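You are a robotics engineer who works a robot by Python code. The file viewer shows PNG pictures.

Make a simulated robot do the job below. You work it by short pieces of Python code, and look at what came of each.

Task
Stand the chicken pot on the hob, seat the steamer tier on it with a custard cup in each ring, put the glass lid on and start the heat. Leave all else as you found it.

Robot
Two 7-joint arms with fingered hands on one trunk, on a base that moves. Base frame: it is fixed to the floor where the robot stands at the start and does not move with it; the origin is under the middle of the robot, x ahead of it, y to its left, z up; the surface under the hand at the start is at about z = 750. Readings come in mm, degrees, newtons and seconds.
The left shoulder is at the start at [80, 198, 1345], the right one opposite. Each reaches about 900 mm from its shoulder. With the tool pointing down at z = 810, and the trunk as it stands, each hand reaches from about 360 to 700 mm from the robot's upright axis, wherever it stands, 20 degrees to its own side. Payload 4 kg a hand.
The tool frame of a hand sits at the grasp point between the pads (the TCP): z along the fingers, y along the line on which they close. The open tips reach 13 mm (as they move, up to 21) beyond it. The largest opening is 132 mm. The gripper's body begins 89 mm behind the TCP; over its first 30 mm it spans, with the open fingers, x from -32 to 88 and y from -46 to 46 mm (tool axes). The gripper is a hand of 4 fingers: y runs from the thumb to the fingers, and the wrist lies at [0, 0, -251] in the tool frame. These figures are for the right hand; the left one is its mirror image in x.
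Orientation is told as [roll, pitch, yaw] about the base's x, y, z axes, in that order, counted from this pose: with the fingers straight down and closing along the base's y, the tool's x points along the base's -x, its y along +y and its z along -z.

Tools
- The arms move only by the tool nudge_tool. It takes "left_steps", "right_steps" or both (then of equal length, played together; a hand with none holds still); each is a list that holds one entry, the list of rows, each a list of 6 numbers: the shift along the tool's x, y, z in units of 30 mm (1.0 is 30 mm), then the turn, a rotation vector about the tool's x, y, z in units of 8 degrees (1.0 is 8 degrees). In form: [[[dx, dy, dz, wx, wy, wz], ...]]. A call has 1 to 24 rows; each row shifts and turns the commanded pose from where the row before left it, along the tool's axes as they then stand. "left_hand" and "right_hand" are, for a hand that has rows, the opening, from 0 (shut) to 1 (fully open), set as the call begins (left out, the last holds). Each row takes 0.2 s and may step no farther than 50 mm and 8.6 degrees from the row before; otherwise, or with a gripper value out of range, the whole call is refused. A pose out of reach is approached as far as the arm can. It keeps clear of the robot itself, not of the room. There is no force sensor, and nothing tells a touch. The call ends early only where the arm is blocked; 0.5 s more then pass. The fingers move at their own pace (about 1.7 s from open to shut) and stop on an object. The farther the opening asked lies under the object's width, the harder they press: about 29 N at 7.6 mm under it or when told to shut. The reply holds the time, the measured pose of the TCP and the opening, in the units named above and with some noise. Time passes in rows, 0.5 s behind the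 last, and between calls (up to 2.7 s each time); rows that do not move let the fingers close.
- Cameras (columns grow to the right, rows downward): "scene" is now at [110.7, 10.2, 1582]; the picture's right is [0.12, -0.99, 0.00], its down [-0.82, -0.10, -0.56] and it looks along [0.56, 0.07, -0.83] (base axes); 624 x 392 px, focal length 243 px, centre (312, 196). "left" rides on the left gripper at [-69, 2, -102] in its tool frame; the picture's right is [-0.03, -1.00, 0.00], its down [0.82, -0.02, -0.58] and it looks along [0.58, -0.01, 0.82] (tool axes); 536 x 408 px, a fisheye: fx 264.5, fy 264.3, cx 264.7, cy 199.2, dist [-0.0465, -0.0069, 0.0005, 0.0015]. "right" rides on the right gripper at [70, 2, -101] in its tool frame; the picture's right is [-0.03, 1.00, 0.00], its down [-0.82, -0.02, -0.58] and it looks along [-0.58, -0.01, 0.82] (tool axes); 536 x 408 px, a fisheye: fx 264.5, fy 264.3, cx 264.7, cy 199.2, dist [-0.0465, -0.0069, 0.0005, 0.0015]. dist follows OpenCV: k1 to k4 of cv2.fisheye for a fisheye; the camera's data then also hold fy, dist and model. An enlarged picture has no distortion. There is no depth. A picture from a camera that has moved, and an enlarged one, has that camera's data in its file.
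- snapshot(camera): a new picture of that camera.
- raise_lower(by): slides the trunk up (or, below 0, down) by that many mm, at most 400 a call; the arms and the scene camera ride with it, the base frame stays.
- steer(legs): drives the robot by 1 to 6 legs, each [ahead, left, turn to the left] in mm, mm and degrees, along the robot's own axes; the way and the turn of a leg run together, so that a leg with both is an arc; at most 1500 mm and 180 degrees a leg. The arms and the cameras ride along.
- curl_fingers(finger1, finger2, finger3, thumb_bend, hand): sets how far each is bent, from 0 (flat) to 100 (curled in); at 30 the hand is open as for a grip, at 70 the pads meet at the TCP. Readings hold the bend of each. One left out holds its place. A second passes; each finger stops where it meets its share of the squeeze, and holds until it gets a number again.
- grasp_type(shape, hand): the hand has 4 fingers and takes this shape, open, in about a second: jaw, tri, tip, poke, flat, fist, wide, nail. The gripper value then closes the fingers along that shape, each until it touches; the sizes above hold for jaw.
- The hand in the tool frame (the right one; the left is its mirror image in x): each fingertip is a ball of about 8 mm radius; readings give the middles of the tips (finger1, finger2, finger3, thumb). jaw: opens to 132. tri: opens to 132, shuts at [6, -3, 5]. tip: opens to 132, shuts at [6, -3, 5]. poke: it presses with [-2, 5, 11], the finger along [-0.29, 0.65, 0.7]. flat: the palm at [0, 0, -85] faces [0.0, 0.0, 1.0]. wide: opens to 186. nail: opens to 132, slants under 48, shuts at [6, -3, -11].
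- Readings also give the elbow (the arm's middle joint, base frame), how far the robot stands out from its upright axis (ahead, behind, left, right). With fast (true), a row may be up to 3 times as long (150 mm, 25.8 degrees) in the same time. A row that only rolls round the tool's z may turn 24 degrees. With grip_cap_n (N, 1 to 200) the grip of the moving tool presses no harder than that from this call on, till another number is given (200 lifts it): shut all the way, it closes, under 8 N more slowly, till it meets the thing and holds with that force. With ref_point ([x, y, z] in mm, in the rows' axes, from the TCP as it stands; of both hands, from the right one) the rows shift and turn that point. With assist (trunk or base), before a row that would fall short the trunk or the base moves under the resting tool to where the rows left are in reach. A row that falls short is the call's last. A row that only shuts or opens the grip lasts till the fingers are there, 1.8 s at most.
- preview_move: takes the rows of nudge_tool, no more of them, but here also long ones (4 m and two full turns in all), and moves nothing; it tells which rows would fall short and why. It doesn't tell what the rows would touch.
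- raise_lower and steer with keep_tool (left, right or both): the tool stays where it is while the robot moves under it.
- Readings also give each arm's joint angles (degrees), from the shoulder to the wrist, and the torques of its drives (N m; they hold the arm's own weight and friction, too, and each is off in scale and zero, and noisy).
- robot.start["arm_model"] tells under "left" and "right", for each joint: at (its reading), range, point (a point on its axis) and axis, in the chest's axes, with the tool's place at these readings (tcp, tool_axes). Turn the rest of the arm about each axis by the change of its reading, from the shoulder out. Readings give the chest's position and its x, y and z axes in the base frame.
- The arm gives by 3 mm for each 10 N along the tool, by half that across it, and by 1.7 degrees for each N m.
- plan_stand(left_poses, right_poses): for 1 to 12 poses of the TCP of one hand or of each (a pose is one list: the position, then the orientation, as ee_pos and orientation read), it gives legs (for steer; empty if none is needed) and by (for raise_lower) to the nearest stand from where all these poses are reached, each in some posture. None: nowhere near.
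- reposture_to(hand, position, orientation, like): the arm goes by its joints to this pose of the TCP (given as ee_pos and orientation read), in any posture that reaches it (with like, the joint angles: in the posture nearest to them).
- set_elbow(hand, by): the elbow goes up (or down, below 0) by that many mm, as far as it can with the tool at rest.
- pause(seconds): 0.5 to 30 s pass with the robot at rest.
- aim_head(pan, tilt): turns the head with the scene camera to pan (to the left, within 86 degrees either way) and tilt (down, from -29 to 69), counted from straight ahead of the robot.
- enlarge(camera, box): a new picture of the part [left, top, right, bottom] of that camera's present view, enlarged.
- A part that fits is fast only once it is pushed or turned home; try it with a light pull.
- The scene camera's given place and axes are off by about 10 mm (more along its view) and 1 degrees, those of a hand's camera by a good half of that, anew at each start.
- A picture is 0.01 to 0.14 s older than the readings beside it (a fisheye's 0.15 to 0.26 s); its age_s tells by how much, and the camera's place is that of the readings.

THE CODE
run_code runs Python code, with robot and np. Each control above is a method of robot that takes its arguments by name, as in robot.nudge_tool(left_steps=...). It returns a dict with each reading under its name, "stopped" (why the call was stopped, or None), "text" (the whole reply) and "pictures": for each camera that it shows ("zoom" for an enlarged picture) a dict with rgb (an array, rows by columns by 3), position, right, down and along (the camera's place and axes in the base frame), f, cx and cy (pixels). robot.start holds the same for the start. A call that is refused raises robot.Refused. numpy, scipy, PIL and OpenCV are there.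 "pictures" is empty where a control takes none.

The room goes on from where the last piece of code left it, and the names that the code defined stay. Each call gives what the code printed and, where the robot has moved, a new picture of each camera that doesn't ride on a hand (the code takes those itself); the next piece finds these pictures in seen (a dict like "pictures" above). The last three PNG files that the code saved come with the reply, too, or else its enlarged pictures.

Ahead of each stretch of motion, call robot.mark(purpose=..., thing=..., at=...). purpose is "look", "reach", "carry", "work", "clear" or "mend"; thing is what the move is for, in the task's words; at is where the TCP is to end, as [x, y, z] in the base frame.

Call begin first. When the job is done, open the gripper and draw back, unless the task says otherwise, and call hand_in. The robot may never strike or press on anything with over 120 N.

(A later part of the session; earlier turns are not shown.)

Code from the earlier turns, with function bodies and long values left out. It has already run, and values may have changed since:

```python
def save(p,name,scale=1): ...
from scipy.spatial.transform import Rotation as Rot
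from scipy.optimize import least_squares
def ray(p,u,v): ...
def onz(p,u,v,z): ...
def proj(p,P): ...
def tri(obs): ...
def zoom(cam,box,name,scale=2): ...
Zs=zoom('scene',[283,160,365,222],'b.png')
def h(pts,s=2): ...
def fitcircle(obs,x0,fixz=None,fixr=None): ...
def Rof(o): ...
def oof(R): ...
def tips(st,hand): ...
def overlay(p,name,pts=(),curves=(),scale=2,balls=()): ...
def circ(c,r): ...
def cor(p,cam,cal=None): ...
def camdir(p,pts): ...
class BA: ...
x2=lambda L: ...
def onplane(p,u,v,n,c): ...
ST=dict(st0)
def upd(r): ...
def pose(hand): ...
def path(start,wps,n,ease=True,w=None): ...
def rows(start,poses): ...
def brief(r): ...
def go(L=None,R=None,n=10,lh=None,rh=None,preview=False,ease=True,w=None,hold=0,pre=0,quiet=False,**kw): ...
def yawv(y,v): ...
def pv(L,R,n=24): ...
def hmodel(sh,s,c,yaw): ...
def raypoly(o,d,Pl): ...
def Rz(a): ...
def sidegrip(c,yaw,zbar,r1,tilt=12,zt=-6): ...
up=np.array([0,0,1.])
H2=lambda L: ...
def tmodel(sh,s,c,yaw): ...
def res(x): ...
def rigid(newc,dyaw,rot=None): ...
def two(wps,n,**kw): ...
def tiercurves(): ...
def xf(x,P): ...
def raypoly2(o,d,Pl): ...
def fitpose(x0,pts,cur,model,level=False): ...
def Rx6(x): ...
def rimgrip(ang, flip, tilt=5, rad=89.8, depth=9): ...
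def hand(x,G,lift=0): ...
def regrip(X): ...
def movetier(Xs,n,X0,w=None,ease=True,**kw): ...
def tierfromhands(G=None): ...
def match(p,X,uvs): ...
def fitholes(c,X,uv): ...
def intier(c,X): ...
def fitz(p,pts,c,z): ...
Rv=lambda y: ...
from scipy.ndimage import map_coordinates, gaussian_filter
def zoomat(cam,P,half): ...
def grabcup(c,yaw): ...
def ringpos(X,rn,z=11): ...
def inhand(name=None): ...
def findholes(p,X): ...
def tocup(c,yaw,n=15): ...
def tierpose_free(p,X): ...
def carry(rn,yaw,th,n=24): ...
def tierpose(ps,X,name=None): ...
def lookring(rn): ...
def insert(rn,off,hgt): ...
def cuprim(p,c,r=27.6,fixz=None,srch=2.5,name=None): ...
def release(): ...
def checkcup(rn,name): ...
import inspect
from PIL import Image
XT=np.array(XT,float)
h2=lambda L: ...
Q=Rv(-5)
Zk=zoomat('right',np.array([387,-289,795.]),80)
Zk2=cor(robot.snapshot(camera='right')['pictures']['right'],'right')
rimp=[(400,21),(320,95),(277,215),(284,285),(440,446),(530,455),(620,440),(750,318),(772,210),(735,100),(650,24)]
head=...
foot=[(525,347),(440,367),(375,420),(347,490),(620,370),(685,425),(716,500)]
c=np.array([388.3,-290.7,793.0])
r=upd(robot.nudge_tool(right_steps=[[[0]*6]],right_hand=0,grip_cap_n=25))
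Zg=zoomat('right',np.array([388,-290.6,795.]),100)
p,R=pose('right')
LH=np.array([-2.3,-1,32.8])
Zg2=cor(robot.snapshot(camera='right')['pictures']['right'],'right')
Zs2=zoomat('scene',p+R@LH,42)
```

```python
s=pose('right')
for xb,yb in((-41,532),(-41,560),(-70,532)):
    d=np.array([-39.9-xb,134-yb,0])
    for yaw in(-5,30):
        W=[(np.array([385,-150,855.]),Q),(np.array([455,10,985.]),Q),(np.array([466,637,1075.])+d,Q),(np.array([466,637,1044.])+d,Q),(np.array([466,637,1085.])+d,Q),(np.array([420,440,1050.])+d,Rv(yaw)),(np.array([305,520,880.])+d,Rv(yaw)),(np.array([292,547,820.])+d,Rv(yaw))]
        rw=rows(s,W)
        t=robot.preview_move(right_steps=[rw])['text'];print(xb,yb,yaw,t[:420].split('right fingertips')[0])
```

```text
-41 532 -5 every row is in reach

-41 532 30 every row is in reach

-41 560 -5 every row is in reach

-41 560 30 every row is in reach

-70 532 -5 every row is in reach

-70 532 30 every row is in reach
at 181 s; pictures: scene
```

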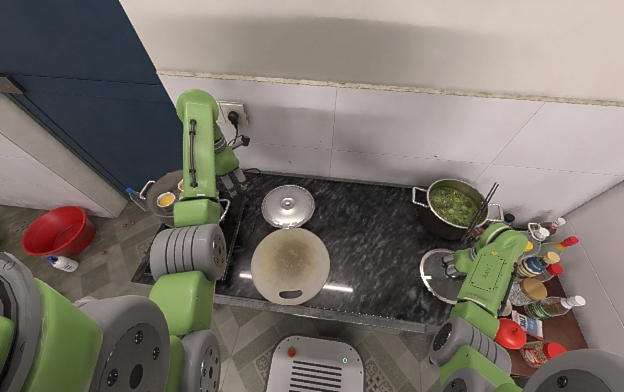

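```python
W=[(np.array([385,-160,850.]),Q),(np.array([445,20,985.]),Q),(np.array([464,225,1082.]),Q)]
s=pose('right');rw=[rows(s,path(s,W,20,True,None))];t=robot.preview_move(right_steps=rw)['text'];print(max(np.linalg.norm(x[:3])*30 for x in rw[0]),t[:60])
if 'every row' in t:
    r=go(R=W,n=20)
    p,R=pose('right')
    Zg2=cor(robot.snapshot(camera='right')['pictures']['right'],'right')
    overlay(Zg2,'a.png',curves=[circ(p+R@LH,94.2)])
```

```text
40.47391526836439 every row is in reach
right fingertips at the last pose, as 
t 185.2 stopped None
left [481.4, 442.0, 1060.8] [-4.4, -0.4, -43.6] gap 30.6 q [15.3, -1.0, 72.5, 37.9, 63.0, -148.1, 92.0] tq [0.28, 14.22, 12.52, 5.77, 0.09, 0.13, -0.12]
right [461.3, 228.1, 1079.6] [-0.3, 0.1, -4.8] gap 6.7 q [-34.6, 17.4, 47.9, 49.7, 114.4, 154.1, 64.3] tq [-0.05, 18.27, 14.55, 6.67, -0.05, -0.03, 0.0]
base [-39.9, 134.0, 0.3] chest [-37.1, 134.7, 1432.8]
["right joints allow a turn about the tool's z of: [110.0, -250.0]"]
at 185 s; pictures: scene, a.png
```

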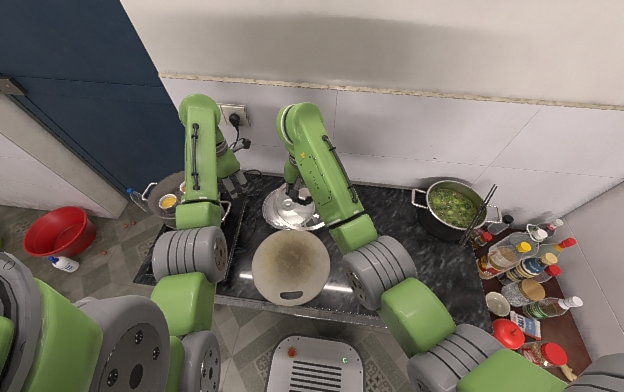

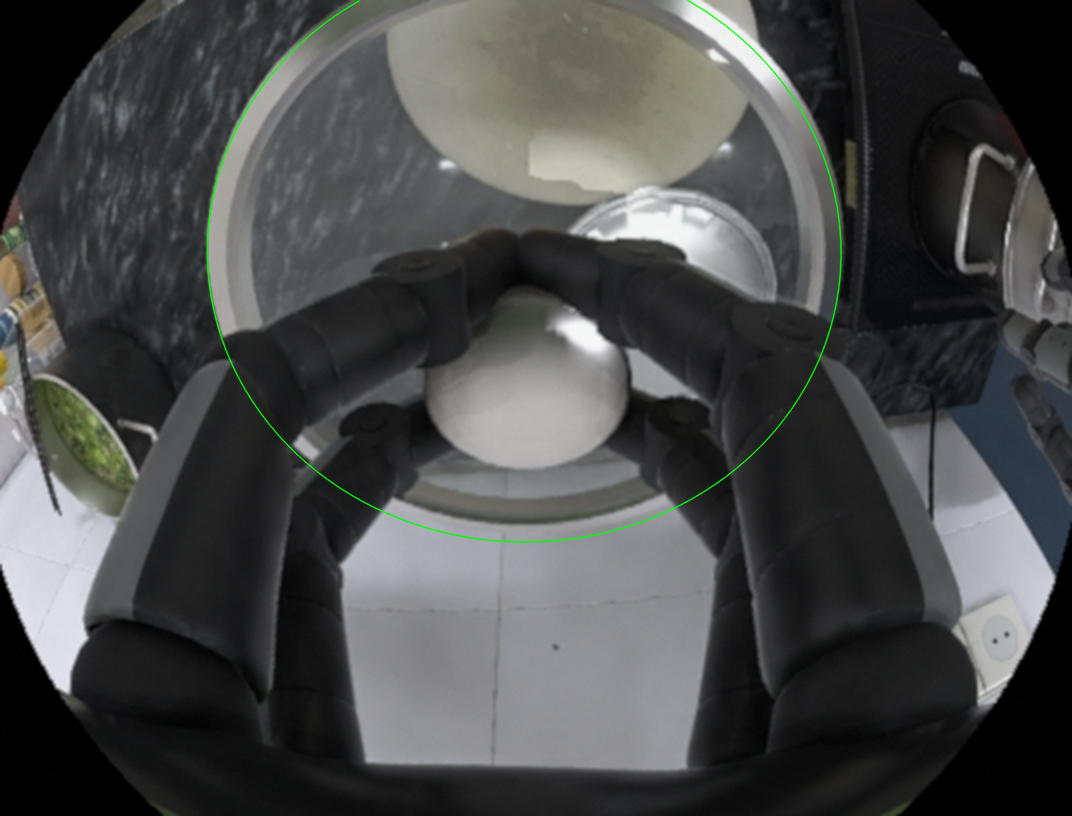

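```python
r=upd(robot.steer(legs=[[0,400,0]]));brief(r)
p,R=pose('right')
Zg2=cor(robot.snapshot(camera='right')['pictures']['right'],'right')
TR=np.array([466,637,1011.5])
overlay(Zg2,'a.png',curves=[circ(p+R@LH,94.2),circ(TR,94.7)])
Zs2=zoomat('scene',TR+[0,0,15],50);overlay(Zs2,'b.png',curves=[circ(p+R@LH,94.2),circ(TR,94.7)])
Zl=cor(robot.snapshot(camera='left')['pictures']['left'],'left');overlay(Zl,'c.png',curves=[circ(p+R@LH,94.2),circ(TR,94.7)])
```

```text
t 188.5 stopped None
left [480.2, 832.4, 1063.0] [-4.5, -0.5, -43.7] gap 30.6 q [15.3, -1.1, 73.1, 37.5, 63.3, -148.4, 92.3] tq [-0.72, 13.28, 12.71, 5.91, 0.14, 0.08, -0.04]
right [461.0, 617.9, 1082.2] [-0.4, -0.3, -5.1] gap 6.7 q [-34.7, 17.3, 48.4, 49.6, 114.0, 154.3, 64.0] tq [0.84, 17.85, 15.0, 6.56, -0.07, 0.07, -0.09]
base [-44.0, 522.4, 0.5] chest [-38.2, 526.2, 1432.8]
at 188 s; pictures: scene, a.png, b.png, c.png
```

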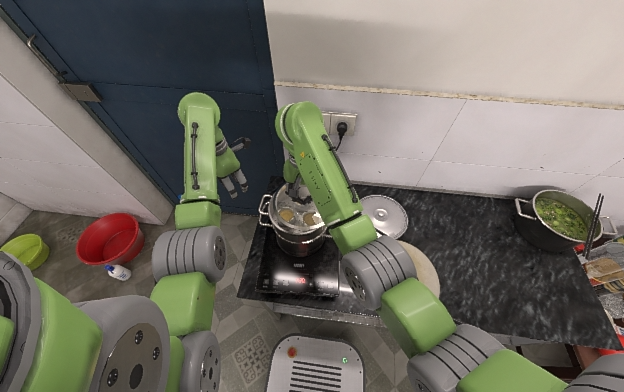

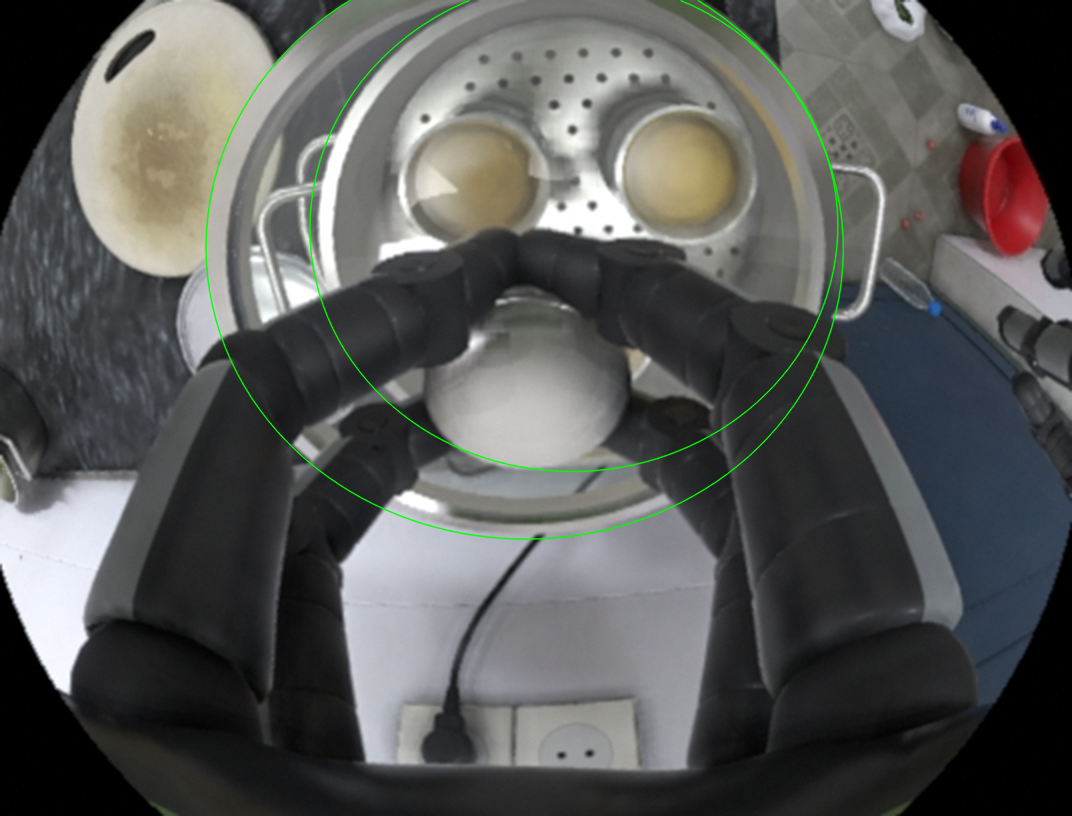

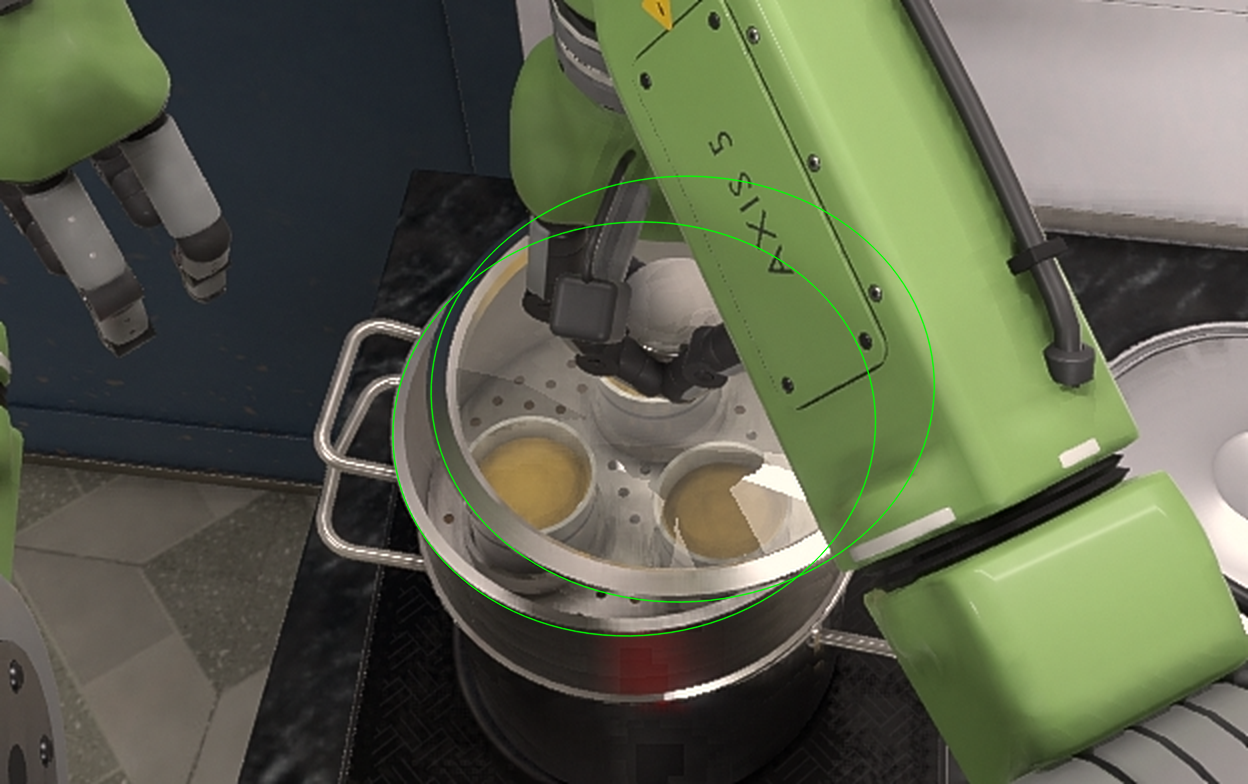

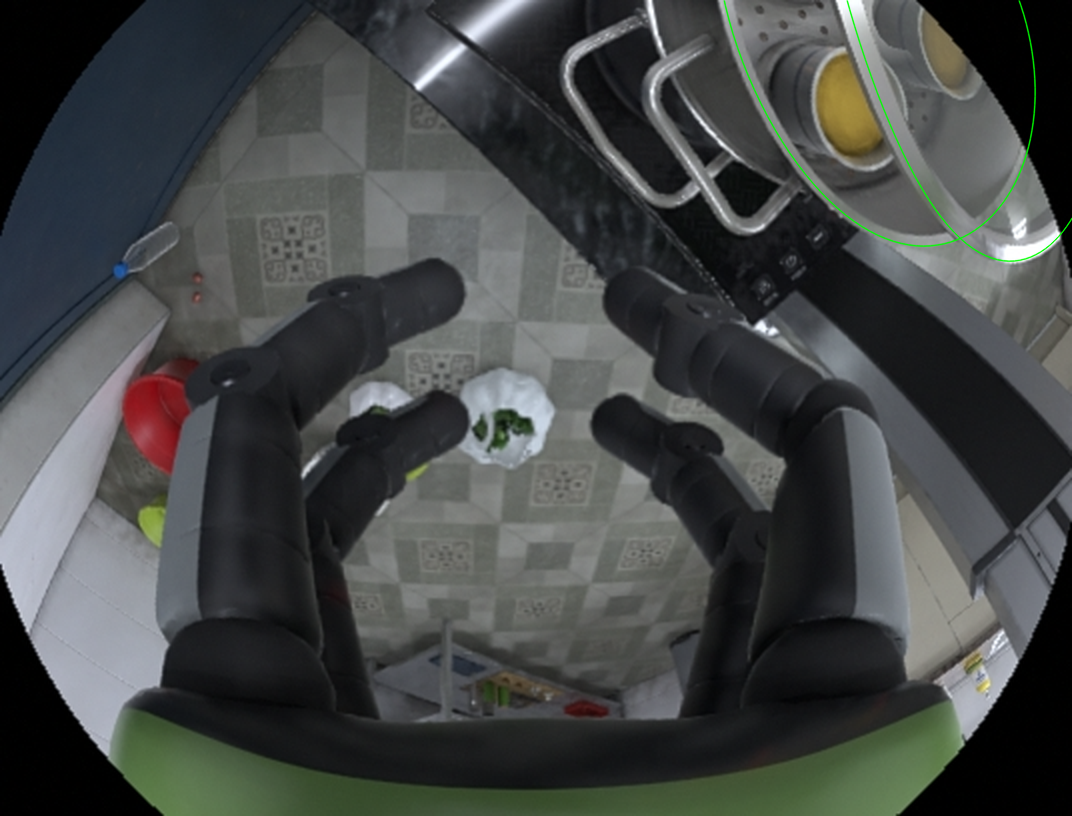

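```python
r=robot.snapshot(camera='right');upd(r) if 'right_ee_pos' in r else None
print(ST['t'],ST['right_ee_pos'],ST['right_orientation'],ST['chest position'],ST['robot x, y, heading'])
p,R=pose('right')
zt=zoomat('right',np.array([420,637,944.]),80)
X=tierpose([zt],XT)
overlay(zt,'a.png',curves=[xf(X,circ(np.array([0,0,79.]),94.7))])
c=p+R@LH
z1=zoomat('right',c+R@np.array([45,-80,0]),75);overlay(z1,'b.png',curves=[circ(c,94.2),xf(X,circ(np.array([0,0,79.]),94.7))])
z2=zoomat('right',c+R@np.array([45,80,0]),75);overlay(z2,'c.png',curves=[circ(c,94.2),xf(X,circ(np.array([0,0,79.]),94.7))])
```

```text
188.5 [461.0, 617.9, 1082.2] [-0.4, -0.3, -5.1] [-38.2, 526.2, 1432.8] [-44.0, 522.4, 0.5]
tier [466.3 639.8 931.4   0.1  -0.1  -2.3] holes 21 inl 21
at 188 s; pictures: a.png, b.png, c.png
```

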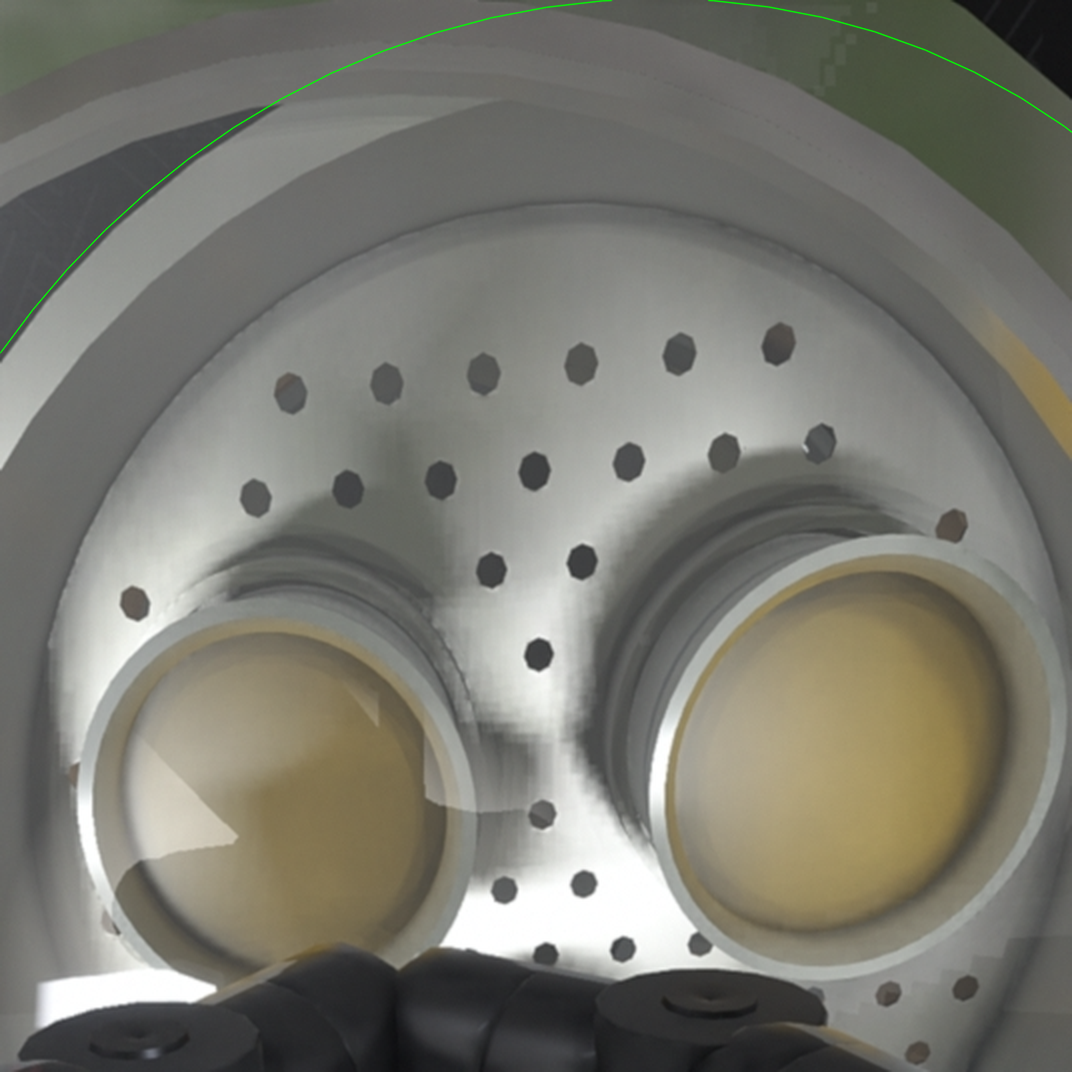

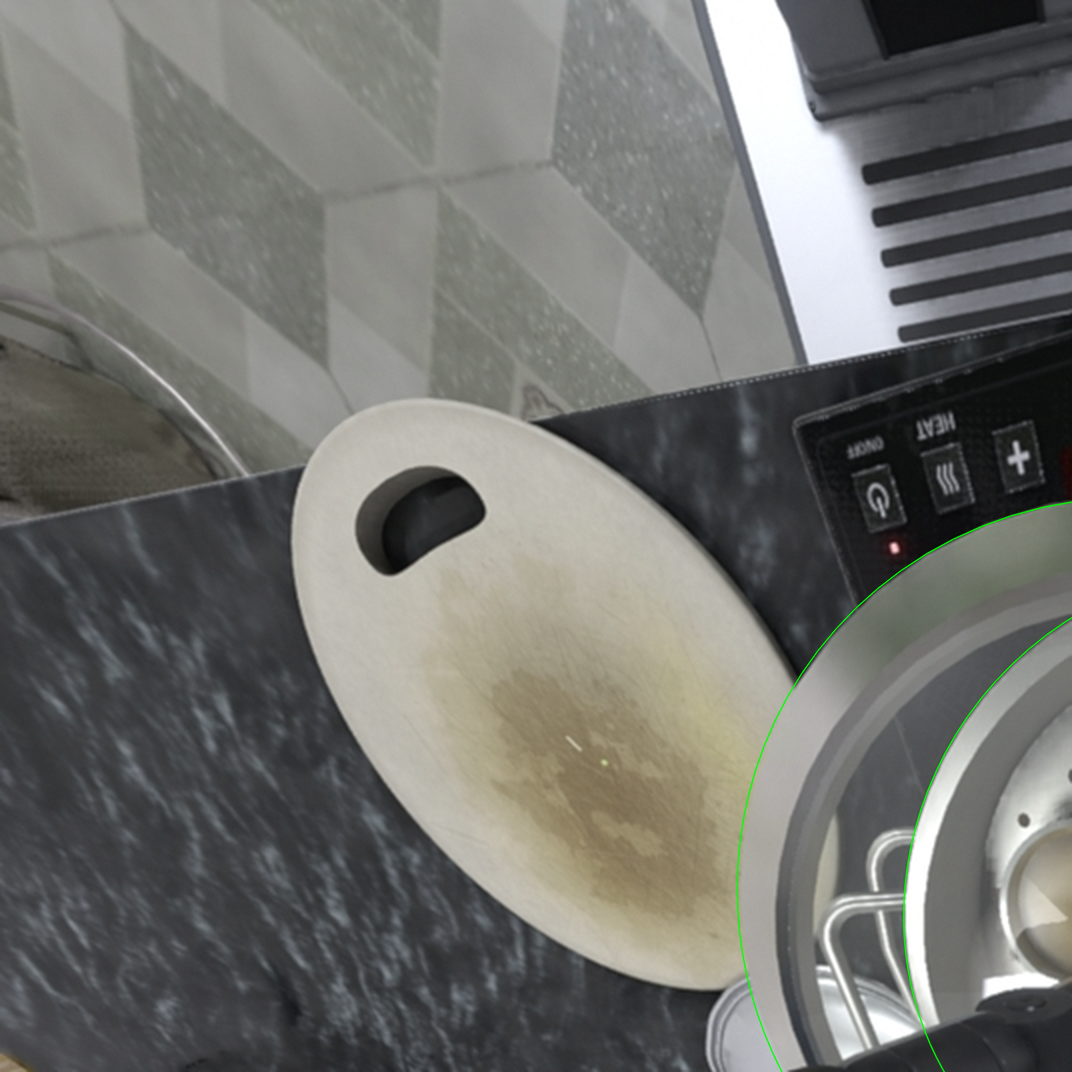

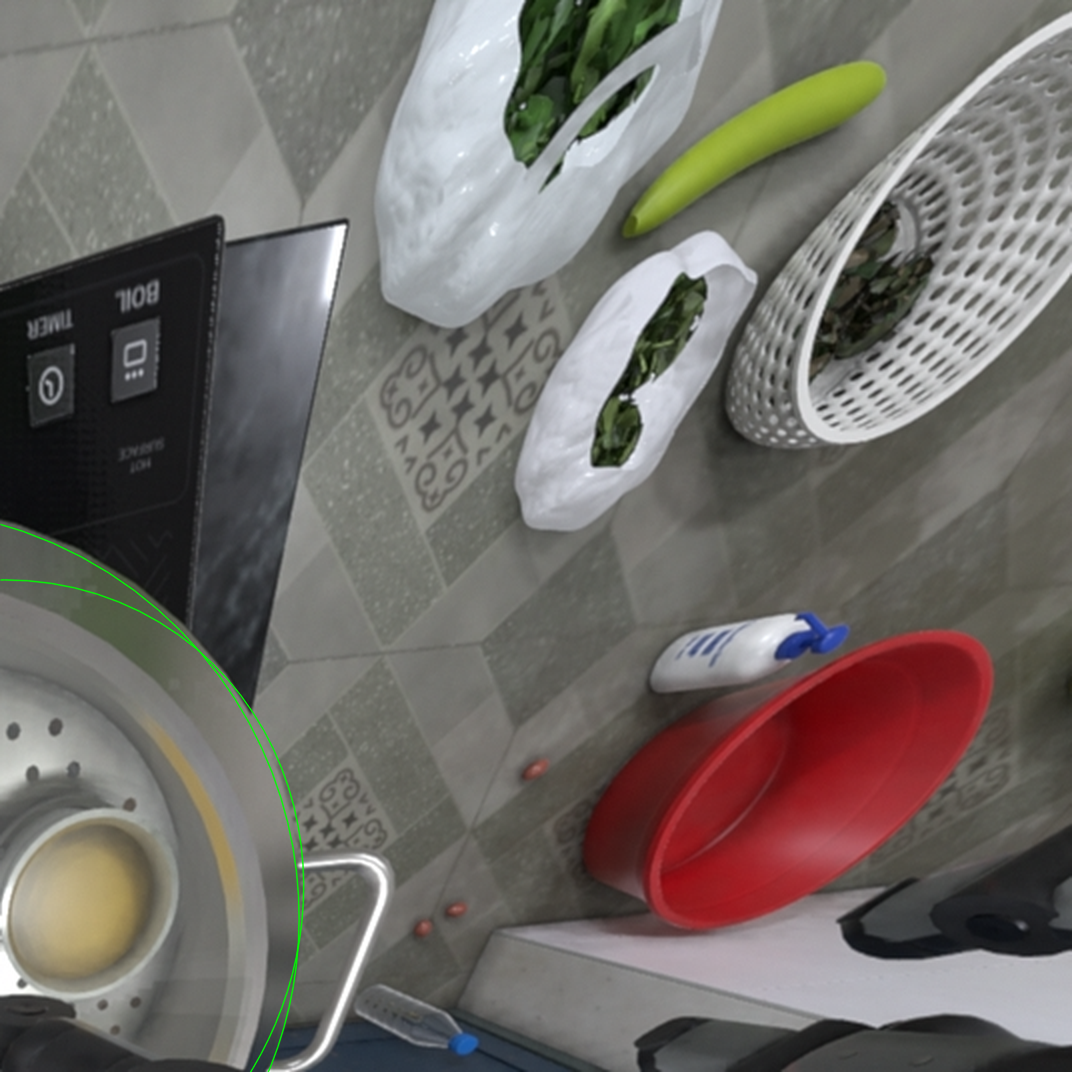

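```python
def rimzooms(c,R,angs,half=34,r=94.2):
    zs=[zoomat('right',c+R@np.array([r*np.cos(np.radians(a)),r*np.sin(np.radians(a)),0]),half) for a in angs]
    return zs
def lidfit(zs,angs,c,R,r=94.2,span=16,srch=3.0):
    m=np.mean([z['position'] for z in zs],0)
    x=np.r_[c,0,0];G=[gaussian_filter(z['rgb'].astype(float).mean(2),1.0) for z in zs]
    def fr(x): return Rot.from_rotvec(np.radians([x[3],x[4],0])).as_matrix()@R
    for s in(srch,1.2):
        D=[]
        for z,g,a0 in zip(zs,G,angs):
            z=dict(z,position=m)
            for a in np.radians(np.linspace(a0-span,a0+span,25)):
                rr=np.arange(r-s,r+s,0.05);q=proj(z,x[:3]+np.outer(rr,fr(x)@[np.cos(a),np.sin(a),0]))
                if q.min()<3 or q[:,0].max()>g.shape[1]-3 or q[:,1].max()>g.shape[0]-3: continue
                v=map_coordinates(g,[q[:,1]-.5,q[:,0]-.5],order=1);k=3;d=abs(v[:-2*k]-v[2*k:])
                if d.max()<3: continue
                ok=np.where((d>0.5*d.max())&(d>=np.roll(d,1))&(d>=np.roll(d,-1)))[0];i=ok[-1]
                D.append(ray(z,*q[i+k])[1])
        D=np.array(D)
        def res(x):
            n=fr(x)[:,2];P=m+D*(((x[:3]-m)@n)/(D@n))[:,None];return np.linalg.norm(P-x[:3],axis=1)-r
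        f=least_squares(res,x,loss='soft_l1',f_scale=.3);f=least_squares(res,f.x,loss='cauchy',f_scale=.15);x=f.x
    n=-fr(x)[:,2];print('lid',x[:3],'normal tilt deg x,y',np.degrees(n[:2]),'inl',(abs(f.fun)<.3).sum(),len(D),'cam',m)
    return x[:3],n,m,fr(x)
angs=[-85,-50,50,85,180]
zs=rimzooms(c,R,angs)
lc,ln,cm,LR=lidfit(zs,angs,c,R)
t=np.linspace(0,2*np.pi,200);C=lc+94.2*(np.outer(np.cos(t),LR[:,0])+np.outer(np.sin(t),LR[:,1]))
ims=[]
for i,z in enumerate(zs):
    overlay(dict(z,position=cm),'t.png',curves=[C],scale=1);ims.append(Image.open('t.png').resize((420,420)).copy())
M=Image.new('RGB',(1260,840));[M.paste(im,(420*(i%3),420*(i//3))) for i,im in enumerate(ims)];M.save('a.png')
import os;os.remove('t.png')
X=tierpose([dict(zt,position=cm)],XT);tc=xf(X,np.array([0,0,79.]))[0];print(tc,tc-lc)
```

```text
lid [ 463.6  618.  1048.8] normal tilt deg x,y [1.  0.8] inl 79 102 cam [ 403.3  626.7 1175.5]
tier [466.3 639.8 931.4   0.1  -0.1  -2.3] holes 21 inl 21
[ 466.2  639.7 1010.4] [  2.6  21.6 -38.4]
at 188 s; pictures: a.png
```

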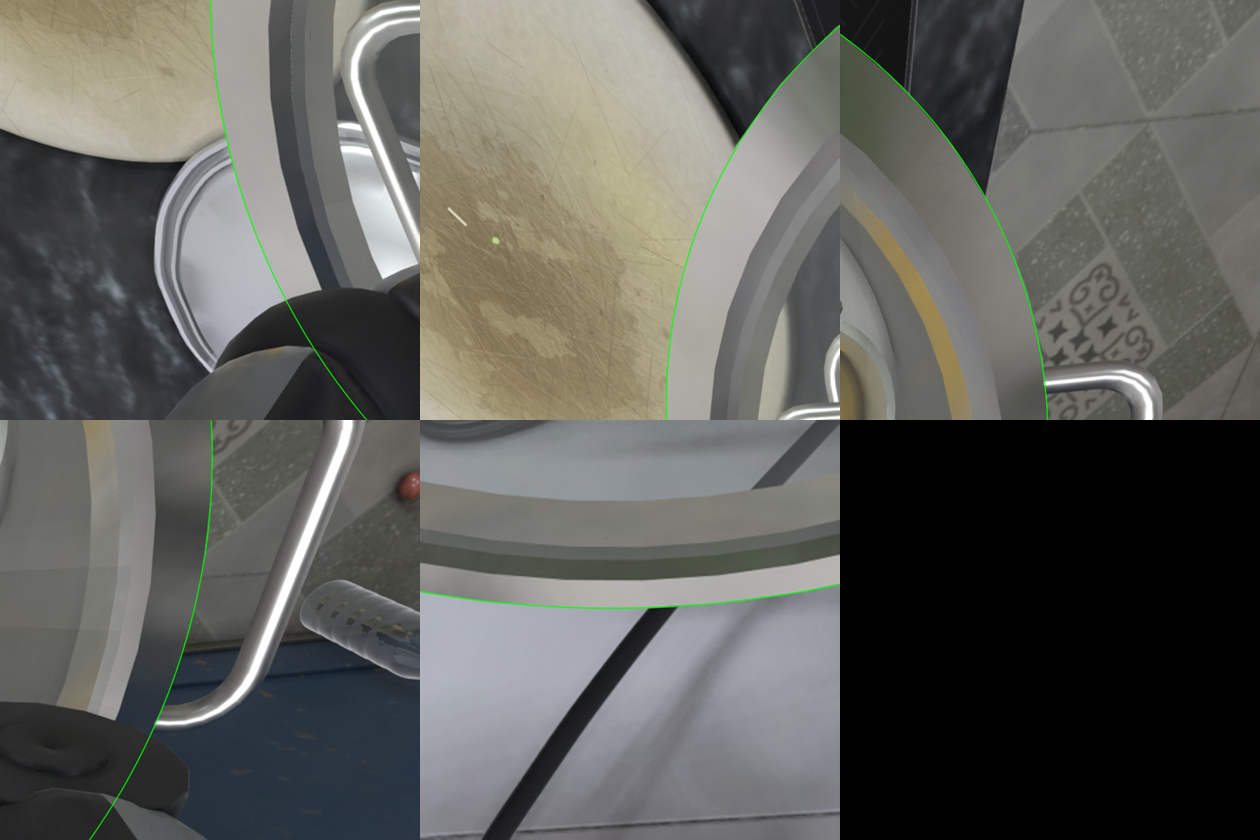

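```python
p,R=pose('right')
ax=np.cross(ln,up);Rc=Rot.from_rotvec(ax*0.8).as_matrix()
def tcp_for(lc_new,Rc,lc,p): return lc_new+Rc@(p-lc)
tgt=np.r_[tc[:2]-[0,0.6],tc[2]+16]
pn=tcp_for(tgt,Rc,lc,p);Rn=Rc@R
robot.mark(purpose='carry',thing='glass lid',at=(pn-14*up).tolist())
go(R=[(np.r_[p[:2]+0.8*(pn-p)[:2],p[2]-9],Rn),(pn,Rn)],n=5,quiet=True);print(ST['right_ee_pos'],ST['right_orientation'],pn)
LH2=(lc-p)@R
def looklid():
    global lc,ln,cm,LR,tc,X
    p,R=pose('right');c=p+R@LH2
    zs=rimzooms(c,R,angs);lc,ln,cm,LR=lidfit(zs,angs,c,R,srch=2.0)
    zt=zoomat('right',np.array([420,637,944.]),95)
    X=tierpose([dict(zt,position=cm)],XT);tc=xf(X,np.array([0,0,79.]))[0];print('tier rim',tc,'rim - lid',tc-lc,'in hand',(lc-p)@R)
    t=np.linspace(0,2*np.pi,200);C=lc+94.2*(np.outer(np.cos(t),LR[:,0])+np.outer(np.sin(t),LR[:,1]))
    Zs=zoomat('scene',tc,46);overlay(Zs,'b.png')
    Zl=cor(robot.enlarge(camera='left',box=[330,0,536,160])['pictures']['zoom'],'left');overlay(Zl,'c.png')
looklid()
```

```text
[462.9, 634.2, 1059.2] [0.1, -0.8, -5.1] [ 463.1  638.6 1059.8]
lid [ 465.4  637.2 1026.6] normal tilt deg x,y [-0.3  1.5] inl 58 65 cam [ 403.5  642.3 1154.5]
tier [465.  636.3 932.6   0.2  -0.1  -2.3] holes 19 inl 19
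tier rim [ 464.8  636.1 1011.6] rim - lid [ -0.5  -1.1 -15. ] in hand [-1.7  3.2 32.7]
at 191 s; pictures: scene, b.png, c.png
```

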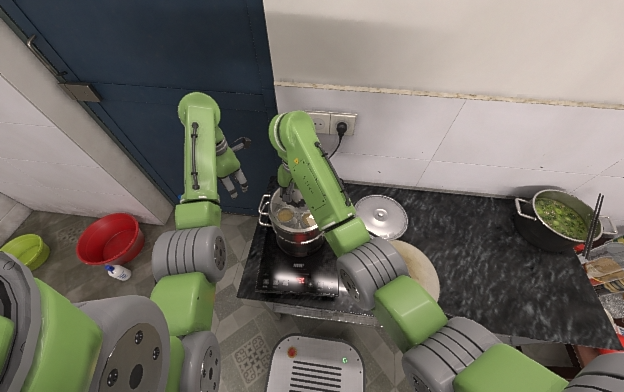

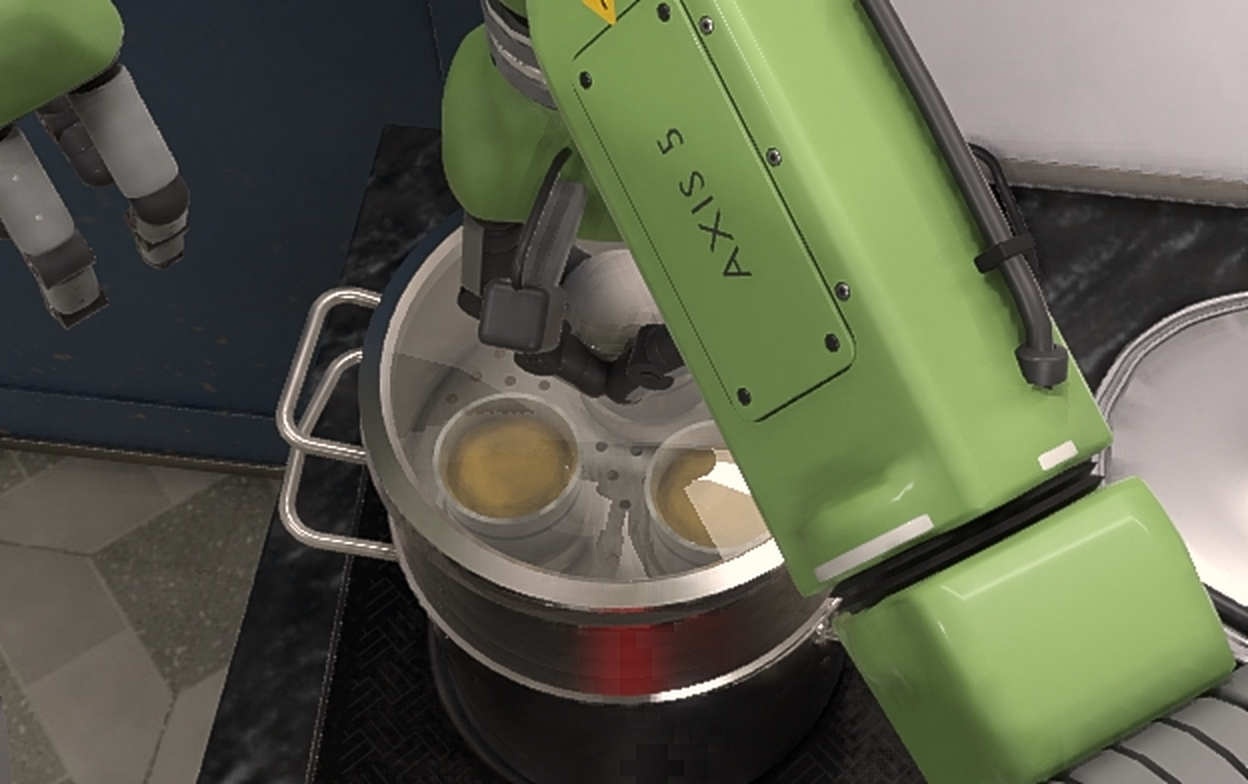

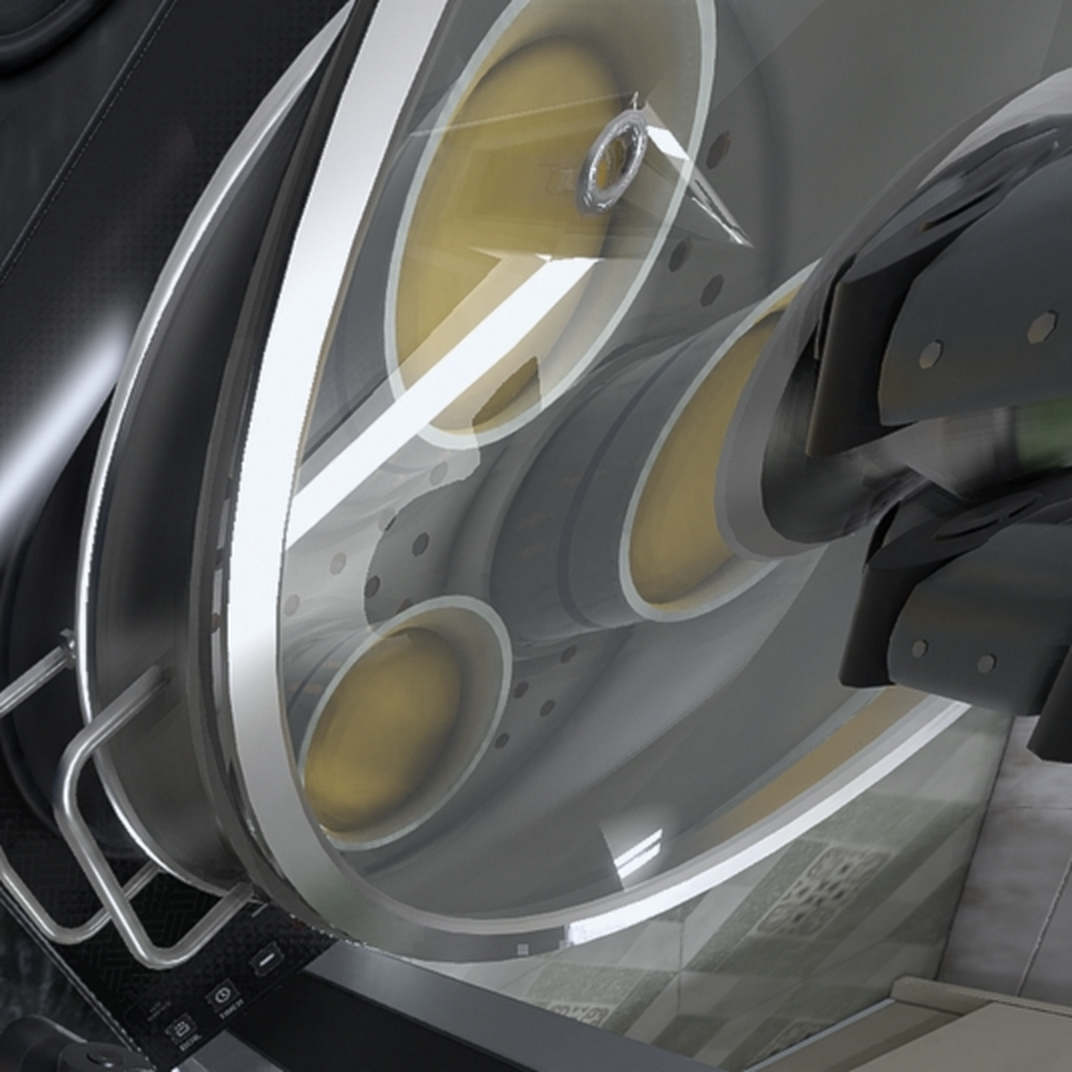

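```python
p,R=pose('right')
c=p+R@np.array([-2.3,-0.5,32.8])
tc0=tc.copy()
zL=zoomat('right',c+R@np.array([20,-88,8]),50);zR=zoomat('right',c+R@np.array([20,88,8]),50)
cv=[circ(c,94.2),circ(tc,90.5)]
overlay(dict(zL,position=cm),'a.png',curves=cv);overlay(dict(zR,position=cm),'b.png',curves=cv)
Zl=cor(robot.enlarge(camera='left',box=[330,0,536,160])['pictures']['zoom'],'left');overlay(Zl,'c.png',curves=[circ(c,94.2),circ(tc,94.7)])
print(c,tc,cm-R@np.array([70,2,-101]))
```

```text
[ 465.6  633.5 1026.4] [ 464.8  636.1 1011.6] [ 474.5  634.1 1054.5]
at 191 s; pictures: a.png, b.png, c.png
```

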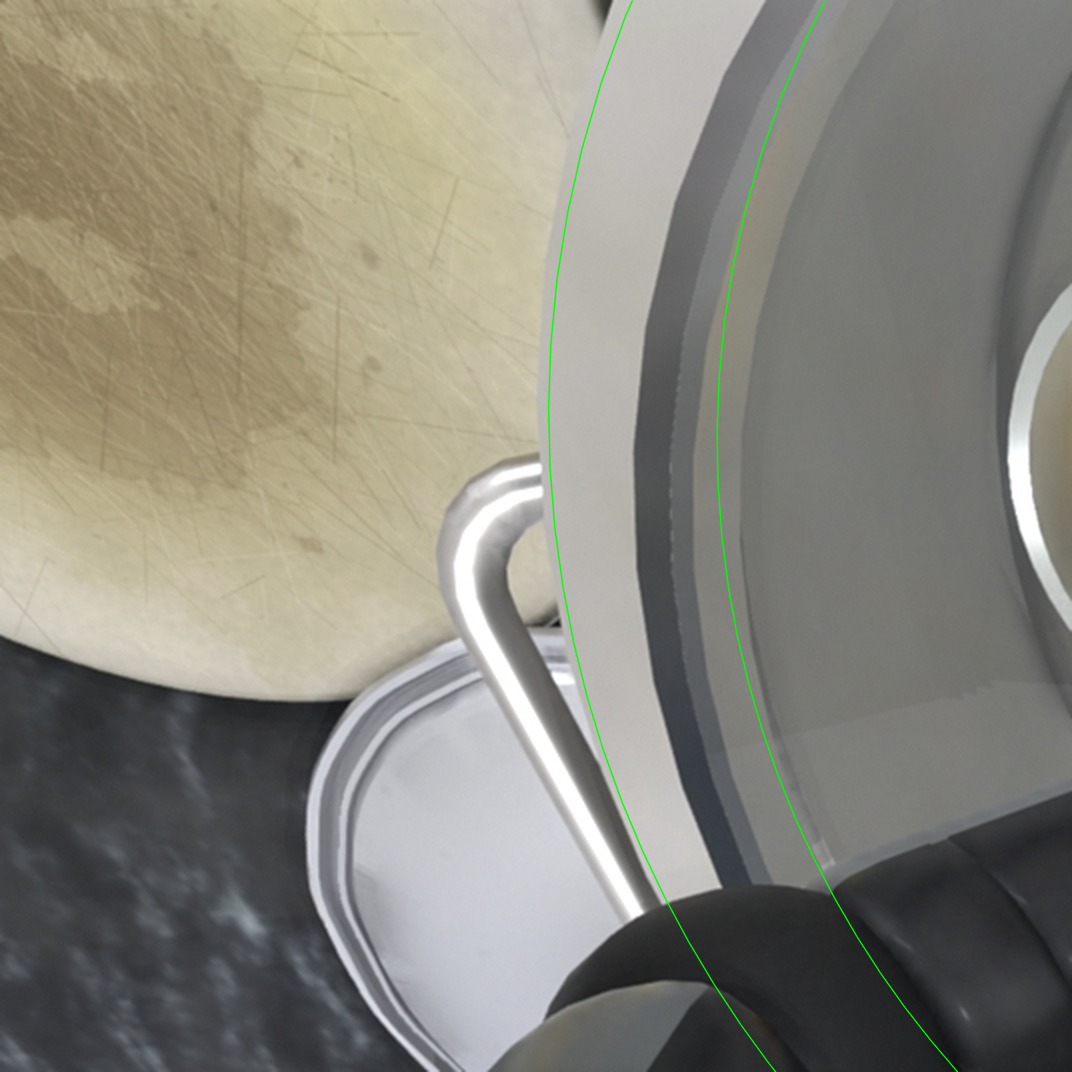

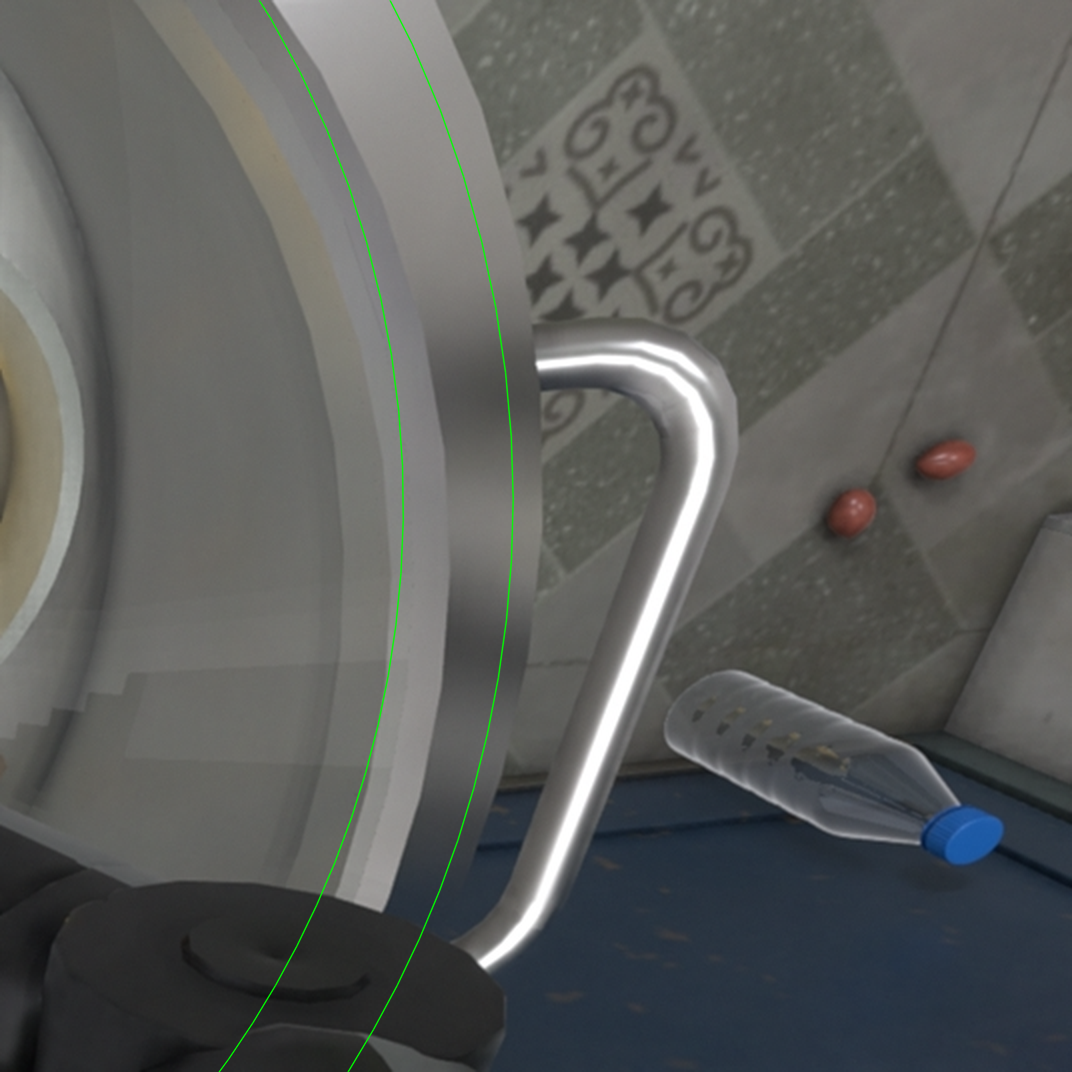

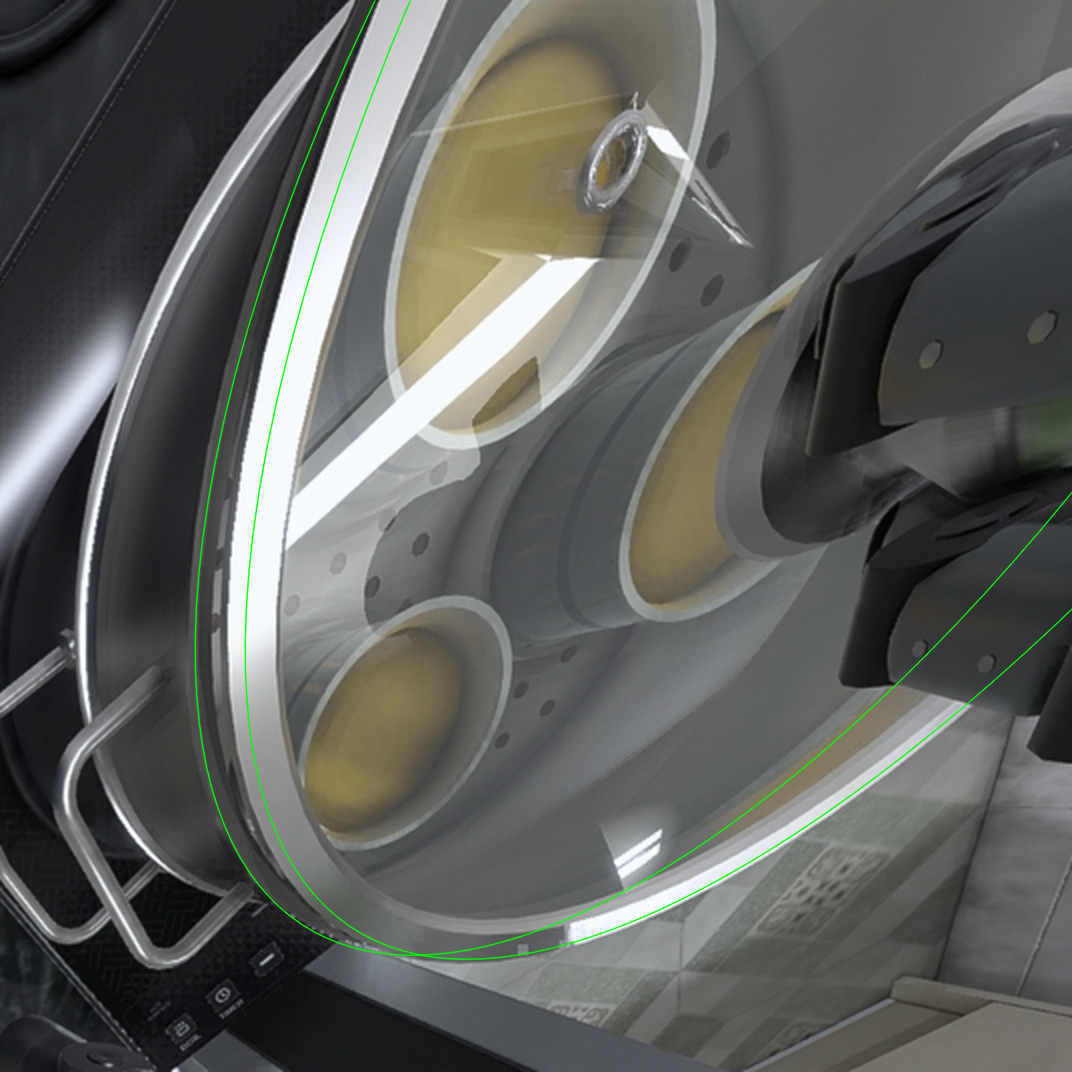

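```python
p,R=pose('right')
Rn=Rot.from_rotvec([np.radians(0.4),0,0]).as_matrix()@R
go(R=[(p+[-0.5,-0.2,-13.5],Rn)],n=4,quiet=True);print(ST['right_ee_pos'],ST['right_orientation'],ST['right_joint torques'],ST['stopped'])
looklid()
```

```text
[463.0, 636.3, 1046.2] [0.7, -1.1, -5.1] [0.35, 18.8, 14.15, 6.0, 0.08, -0.07, -0.02] None
lid [ 464.7  637.5 1013.2] normal tilt deg x,y [-0.6  0.6] inl 58 68 cam [ 402.1  642.4 1140.1]
tier [466.1 638.  931.8   0.   -0.   -2.4] holes 15 inl 15
tier rim [ 466.   638.  1010.8] rim - lid [ 1.3  0.5 -2.4] in hand [-1.   0.9 33.1]
at 193 s; pictures: scene, b.png, c.png
```

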